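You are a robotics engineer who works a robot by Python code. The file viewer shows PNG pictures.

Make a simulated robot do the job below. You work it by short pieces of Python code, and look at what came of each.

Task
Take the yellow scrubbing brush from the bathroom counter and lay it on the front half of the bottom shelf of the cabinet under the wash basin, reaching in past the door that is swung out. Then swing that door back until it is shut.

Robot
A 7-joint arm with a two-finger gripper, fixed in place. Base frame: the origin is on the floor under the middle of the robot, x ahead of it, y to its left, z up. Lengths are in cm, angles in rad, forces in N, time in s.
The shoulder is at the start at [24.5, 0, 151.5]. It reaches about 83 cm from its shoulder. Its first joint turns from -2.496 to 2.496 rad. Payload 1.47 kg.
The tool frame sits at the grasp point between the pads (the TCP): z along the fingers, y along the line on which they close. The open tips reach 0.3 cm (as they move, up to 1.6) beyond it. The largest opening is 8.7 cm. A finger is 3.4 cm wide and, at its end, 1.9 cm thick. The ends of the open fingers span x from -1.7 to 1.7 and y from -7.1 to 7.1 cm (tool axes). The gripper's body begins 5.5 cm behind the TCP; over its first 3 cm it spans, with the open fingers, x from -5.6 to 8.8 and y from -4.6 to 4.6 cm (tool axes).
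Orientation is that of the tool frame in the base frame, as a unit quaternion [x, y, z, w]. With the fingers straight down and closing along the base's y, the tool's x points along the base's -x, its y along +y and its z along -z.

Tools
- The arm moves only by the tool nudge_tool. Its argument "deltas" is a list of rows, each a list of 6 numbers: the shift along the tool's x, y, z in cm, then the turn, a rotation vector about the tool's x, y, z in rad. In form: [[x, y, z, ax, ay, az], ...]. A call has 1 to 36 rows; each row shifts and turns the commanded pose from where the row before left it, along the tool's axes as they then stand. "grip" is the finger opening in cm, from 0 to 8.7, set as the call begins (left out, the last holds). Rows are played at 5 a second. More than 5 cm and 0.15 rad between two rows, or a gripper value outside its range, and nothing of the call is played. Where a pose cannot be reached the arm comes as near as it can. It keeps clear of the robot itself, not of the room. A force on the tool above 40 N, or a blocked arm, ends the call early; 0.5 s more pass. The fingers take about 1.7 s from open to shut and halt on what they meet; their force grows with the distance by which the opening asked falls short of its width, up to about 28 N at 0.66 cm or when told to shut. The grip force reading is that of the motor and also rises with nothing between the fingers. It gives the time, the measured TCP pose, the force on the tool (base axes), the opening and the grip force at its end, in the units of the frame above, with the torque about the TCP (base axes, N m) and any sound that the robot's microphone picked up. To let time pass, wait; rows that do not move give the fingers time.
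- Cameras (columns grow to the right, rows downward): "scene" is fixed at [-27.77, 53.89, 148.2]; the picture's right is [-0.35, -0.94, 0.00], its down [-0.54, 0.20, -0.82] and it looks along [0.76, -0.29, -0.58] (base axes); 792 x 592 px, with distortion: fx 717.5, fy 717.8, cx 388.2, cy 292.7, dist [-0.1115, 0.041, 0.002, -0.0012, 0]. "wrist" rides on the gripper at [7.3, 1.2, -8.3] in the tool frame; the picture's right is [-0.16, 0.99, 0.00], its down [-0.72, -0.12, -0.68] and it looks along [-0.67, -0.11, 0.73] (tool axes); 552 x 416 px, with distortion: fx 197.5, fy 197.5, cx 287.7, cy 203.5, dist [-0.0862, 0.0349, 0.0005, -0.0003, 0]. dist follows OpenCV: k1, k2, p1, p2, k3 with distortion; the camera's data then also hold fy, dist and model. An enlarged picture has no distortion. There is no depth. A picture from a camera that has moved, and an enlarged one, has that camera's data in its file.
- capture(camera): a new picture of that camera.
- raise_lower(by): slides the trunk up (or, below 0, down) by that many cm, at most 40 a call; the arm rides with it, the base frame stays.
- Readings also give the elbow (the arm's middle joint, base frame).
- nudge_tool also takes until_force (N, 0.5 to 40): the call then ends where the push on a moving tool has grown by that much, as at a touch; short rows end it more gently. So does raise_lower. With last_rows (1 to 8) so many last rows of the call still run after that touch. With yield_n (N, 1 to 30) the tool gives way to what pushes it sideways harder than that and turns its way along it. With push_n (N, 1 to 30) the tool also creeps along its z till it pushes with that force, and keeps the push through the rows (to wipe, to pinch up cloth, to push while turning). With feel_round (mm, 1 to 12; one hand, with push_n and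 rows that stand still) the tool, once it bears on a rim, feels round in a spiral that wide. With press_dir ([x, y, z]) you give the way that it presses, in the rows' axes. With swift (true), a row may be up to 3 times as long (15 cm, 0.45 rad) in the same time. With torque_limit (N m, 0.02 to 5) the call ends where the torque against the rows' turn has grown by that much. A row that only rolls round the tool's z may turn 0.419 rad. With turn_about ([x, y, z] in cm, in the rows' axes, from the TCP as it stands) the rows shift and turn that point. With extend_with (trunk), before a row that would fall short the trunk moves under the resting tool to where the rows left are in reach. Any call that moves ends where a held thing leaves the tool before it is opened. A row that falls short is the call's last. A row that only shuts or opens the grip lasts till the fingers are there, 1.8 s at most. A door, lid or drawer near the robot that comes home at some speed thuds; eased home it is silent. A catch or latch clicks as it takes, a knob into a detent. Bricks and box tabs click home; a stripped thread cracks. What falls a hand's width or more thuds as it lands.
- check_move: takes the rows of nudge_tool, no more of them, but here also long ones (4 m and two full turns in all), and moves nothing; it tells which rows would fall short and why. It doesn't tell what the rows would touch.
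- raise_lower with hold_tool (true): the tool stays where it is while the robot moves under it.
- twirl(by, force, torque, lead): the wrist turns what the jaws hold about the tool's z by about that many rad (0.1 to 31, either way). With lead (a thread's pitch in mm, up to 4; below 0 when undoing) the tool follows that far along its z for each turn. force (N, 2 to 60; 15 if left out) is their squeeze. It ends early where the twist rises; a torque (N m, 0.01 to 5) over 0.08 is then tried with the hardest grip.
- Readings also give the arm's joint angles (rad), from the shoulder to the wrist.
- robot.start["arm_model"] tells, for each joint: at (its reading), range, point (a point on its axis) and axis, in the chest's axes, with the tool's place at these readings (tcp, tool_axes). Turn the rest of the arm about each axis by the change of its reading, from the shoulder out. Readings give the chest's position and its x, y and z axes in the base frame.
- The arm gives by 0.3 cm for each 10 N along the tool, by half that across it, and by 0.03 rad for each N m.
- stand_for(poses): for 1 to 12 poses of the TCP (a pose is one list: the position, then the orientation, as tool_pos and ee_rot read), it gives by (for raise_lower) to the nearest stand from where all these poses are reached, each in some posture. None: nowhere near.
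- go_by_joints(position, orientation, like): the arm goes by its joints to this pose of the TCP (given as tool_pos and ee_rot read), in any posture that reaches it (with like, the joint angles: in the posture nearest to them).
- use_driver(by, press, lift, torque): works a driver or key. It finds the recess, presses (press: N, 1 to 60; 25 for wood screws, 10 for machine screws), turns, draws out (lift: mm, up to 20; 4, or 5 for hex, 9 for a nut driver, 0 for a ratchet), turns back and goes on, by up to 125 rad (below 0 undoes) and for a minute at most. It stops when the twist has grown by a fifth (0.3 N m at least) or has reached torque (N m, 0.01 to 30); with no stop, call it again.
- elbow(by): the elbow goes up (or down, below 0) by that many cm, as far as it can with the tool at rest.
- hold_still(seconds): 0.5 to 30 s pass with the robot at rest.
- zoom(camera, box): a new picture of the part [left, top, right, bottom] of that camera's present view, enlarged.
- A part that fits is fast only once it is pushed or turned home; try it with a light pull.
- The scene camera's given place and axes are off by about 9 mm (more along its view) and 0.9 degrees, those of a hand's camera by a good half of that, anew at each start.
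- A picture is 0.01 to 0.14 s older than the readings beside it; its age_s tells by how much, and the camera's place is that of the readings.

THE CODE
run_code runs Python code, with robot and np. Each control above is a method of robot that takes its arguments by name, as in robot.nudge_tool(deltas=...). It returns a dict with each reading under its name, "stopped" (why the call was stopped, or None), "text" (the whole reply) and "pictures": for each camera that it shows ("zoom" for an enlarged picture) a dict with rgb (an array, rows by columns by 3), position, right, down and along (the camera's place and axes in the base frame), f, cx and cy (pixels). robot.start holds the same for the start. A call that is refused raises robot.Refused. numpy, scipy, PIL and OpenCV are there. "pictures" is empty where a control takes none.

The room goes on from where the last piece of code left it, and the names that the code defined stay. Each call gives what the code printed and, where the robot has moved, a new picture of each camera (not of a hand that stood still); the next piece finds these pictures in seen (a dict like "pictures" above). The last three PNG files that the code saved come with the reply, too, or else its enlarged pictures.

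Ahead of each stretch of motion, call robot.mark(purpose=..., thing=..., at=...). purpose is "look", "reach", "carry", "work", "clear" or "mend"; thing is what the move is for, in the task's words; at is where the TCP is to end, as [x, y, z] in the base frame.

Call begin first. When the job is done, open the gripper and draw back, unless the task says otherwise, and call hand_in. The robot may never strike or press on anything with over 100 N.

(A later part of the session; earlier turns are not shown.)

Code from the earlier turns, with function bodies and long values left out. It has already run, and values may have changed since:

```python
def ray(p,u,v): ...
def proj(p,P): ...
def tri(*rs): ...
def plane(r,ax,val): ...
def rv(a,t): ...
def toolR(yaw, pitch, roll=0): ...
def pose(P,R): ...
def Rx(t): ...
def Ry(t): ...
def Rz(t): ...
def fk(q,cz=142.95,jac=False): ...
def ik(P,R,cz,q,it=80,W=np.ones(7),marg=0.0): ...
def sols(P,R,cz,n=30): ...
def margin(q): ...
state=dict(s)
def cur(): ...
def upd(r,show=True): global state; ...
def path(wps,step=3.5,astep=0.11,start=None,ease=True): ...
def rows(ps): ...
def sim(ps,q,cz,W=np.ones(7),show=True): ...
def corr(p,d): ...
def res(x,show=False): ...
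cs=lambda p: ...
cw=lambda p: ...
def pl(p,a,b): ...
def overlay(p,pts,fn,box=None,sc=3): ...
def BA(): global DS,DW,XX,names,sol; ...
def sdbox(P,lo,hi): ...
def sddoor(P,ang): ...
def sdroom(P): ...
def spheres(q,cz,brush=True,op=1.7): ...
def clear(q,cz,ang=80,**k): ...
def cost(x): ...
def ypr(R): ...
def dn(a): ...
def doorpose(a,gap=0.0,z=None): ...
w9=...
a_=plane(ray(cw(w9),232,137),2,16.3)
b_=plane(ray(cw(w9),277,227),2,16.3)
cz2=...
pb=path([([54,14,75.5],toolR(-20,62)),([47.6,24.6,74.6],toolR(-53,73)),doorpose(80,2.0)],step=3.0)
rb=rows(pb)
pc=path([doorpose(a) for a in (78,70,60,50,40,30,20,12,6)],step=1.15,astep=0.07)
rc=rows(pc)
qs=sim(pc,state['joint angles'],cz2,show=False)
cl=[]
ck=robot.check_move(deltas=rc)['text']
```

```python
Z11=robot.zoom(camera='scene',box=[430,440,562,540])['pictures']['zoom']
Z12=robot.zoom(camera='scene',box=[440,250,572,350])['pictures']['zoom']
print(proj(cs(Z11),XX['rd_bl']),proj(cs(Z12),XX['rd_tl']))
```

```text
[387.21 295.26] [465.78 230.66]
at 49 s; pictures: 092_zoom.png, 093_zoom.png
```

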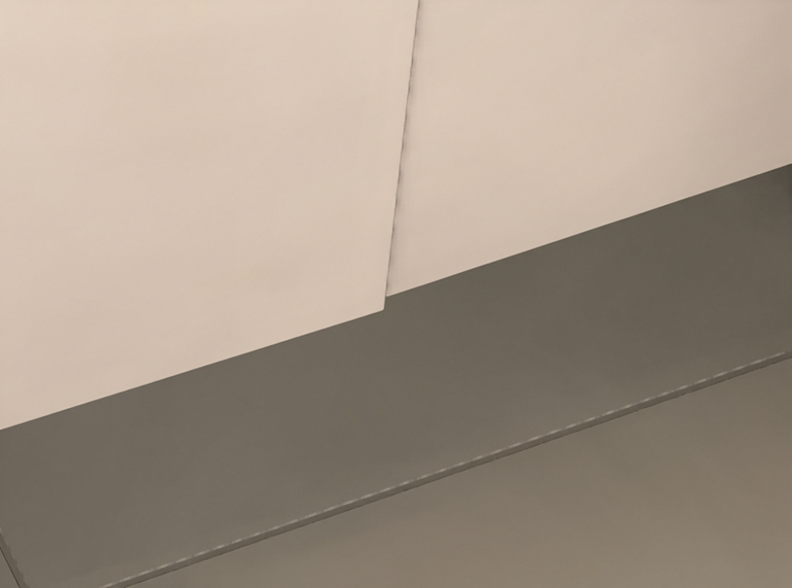

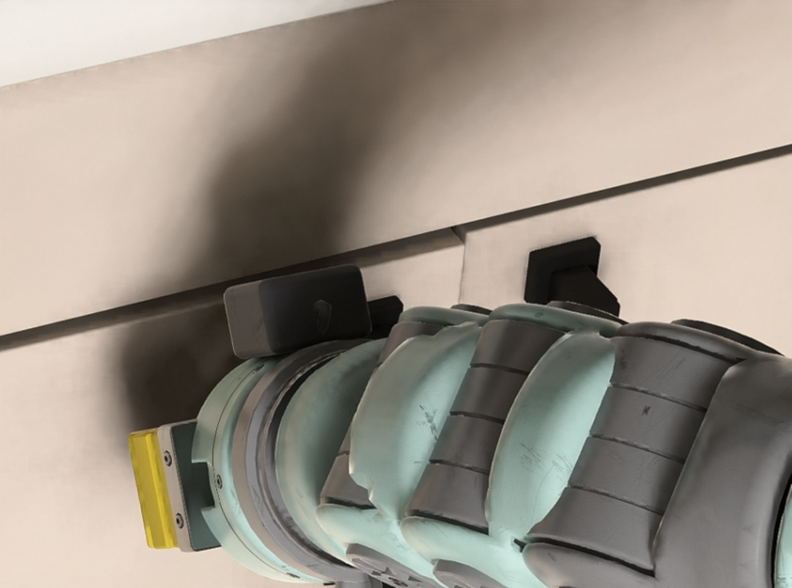

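```python
print(plane(ray(cs(Z11),384,310),2,11.05))
pd_=path([doorpose(-1.0)],step=0.4,astep=0.03)
robot.mark(purpose='work',thing='cabinet door',at=[65.7,3.9,66.5])
r=upd(robot.nudge_tool(deltas=rows(pd_),until_force=5))
Z13=robot.zoom(camera='scene',box=[430,440,562,540])['pictures']['zoom']
```

```text
[66.89 -6.24 11.05]
t: 51.3
tool_pos: [65.67, 4.07, 66.62]
ee_rot: [-0.004, 0.893, -0.003, 0.45]
force: [-1.4, -0.7, 0.4]
wrist_torque: [-0.03, 0.03, -0.08]
opening: 0.0
grip_force: 16.8
joint angles: [-0.443, 0.016, 0.124, 0.288, -0.478, -0.134, 0.897]
elbow: [34.71, -0.33, 85.25]
joints allow a turn about the tool's z of: [5.76, -5.585]
trunk travel left (down, up): [-56.9, 67.1]
chest position: [0.01, -0.08, 119.43]
chest axes: [[1.0, 0.0, -0.0005], [0.0, 1.0, -0.0001], [0.0005, 0.0001, 1.0]]
stopped in row 8: the force on the tool changed by as much as was asked; the commanded pose now lies on the row's line, as far along as the tool got
at 51 s; pictures: scene, wrist, 095_zoom.png
```

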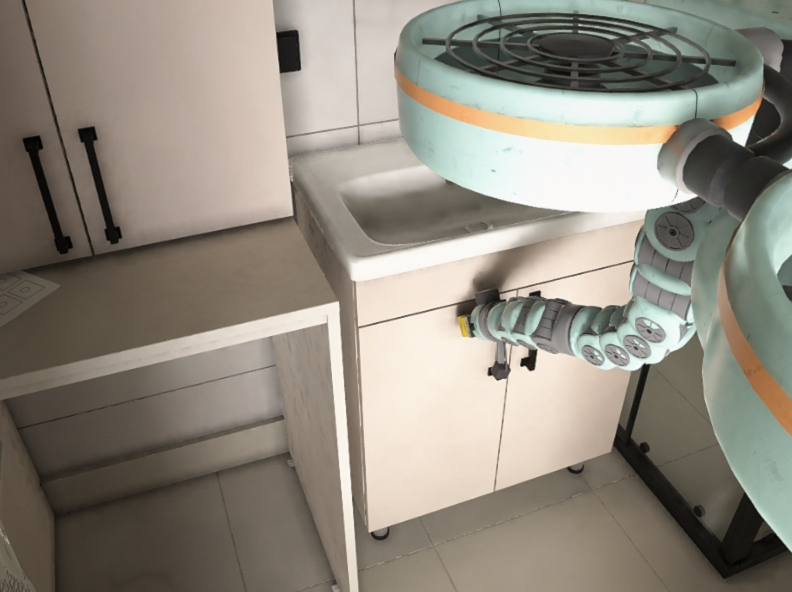

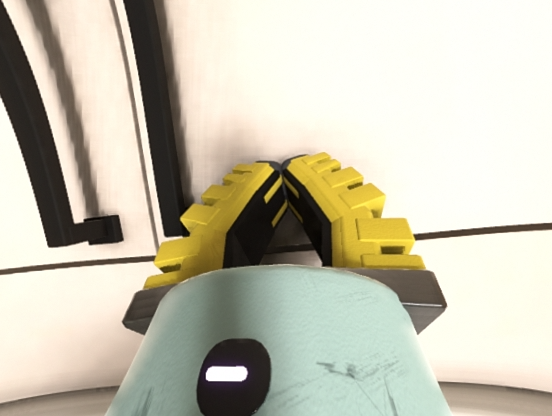

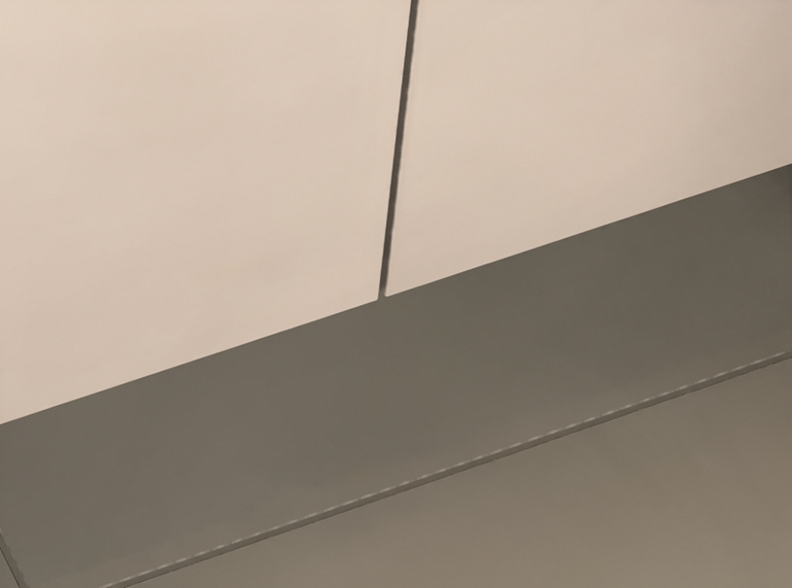

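```python
pe=path([([54,6,68],toolR(2,42))],step=2.5)
ck=robot.check_move(deltas=rows(pe))['text'];print(ck)
if ck.startswith('every row'):
    robot.mark(purpose='clear',thing='cabinet door',at=[54,6,68])
    r=upd(robot.nudge_tool(deltas=rows(pe)+[[0]*6]*2,grip=8.7))
    Z14=robot.zoom(camera='scene',box=[430,440,562,540])['pictures']['zoom']
```

```text
every row is in reach
t: 53.4
tool_pos: [54.04, 6.21, 68.07]
ee_rot: [-0.017, 0.913, 0.011, 0.408]
force: [-0.4, 0.4, -0.3]
mean force: [-0.16, 0.2, 0.46]
wrist_torque: [0.0, -0.02, 0.0]
opening: 8.69
grip_force: 0.0
joint angles: [-0.518, -0.134, 0.061, 0.454, -0.461, -0.241, 0.812]
elbow: [24.53, -2.18, 85.65]
joints allow a turn about the tool's z of: [2.443, -5.585]
trunk travel left (down, up): [-56.9, 67.1]
chest position: [0.04, -0.07, 119.43]
chest axes: [[1.0, 0.0, 0.0], [0.0, 1.0, 0.0], [0.0, 0.0, 1.0]]
at 53 s; pictures: scene, wrist, 099_zoom.png
```

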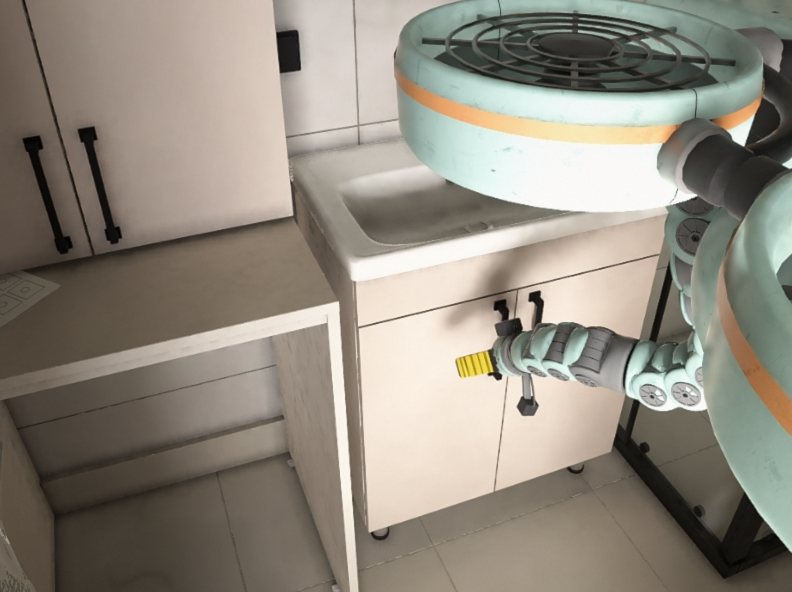

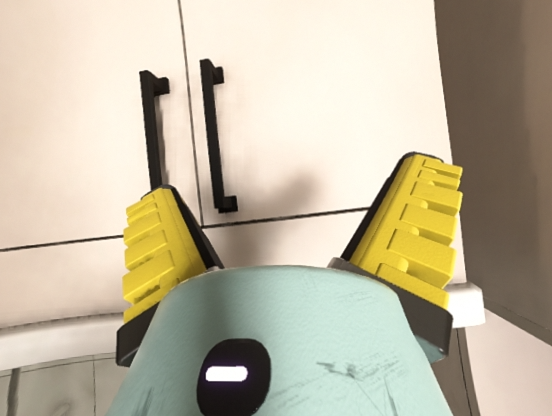

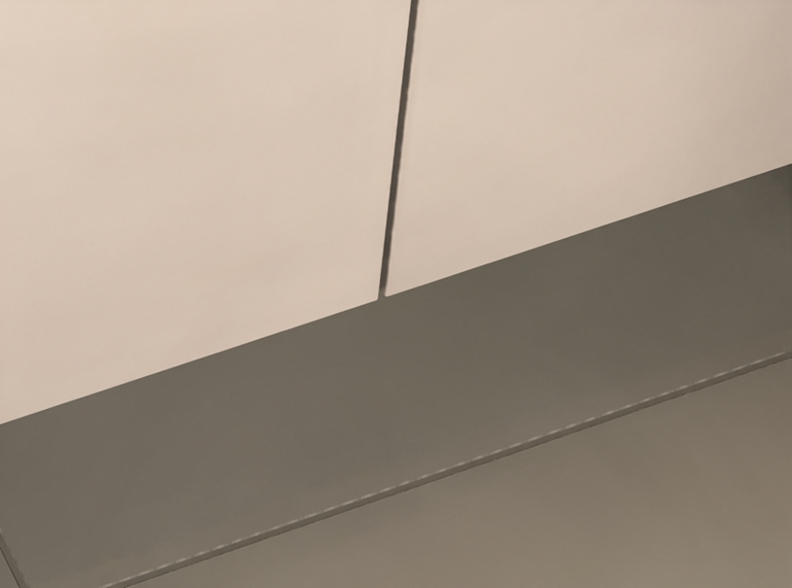

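Request:
hand_in()

```text
Handed in.
```

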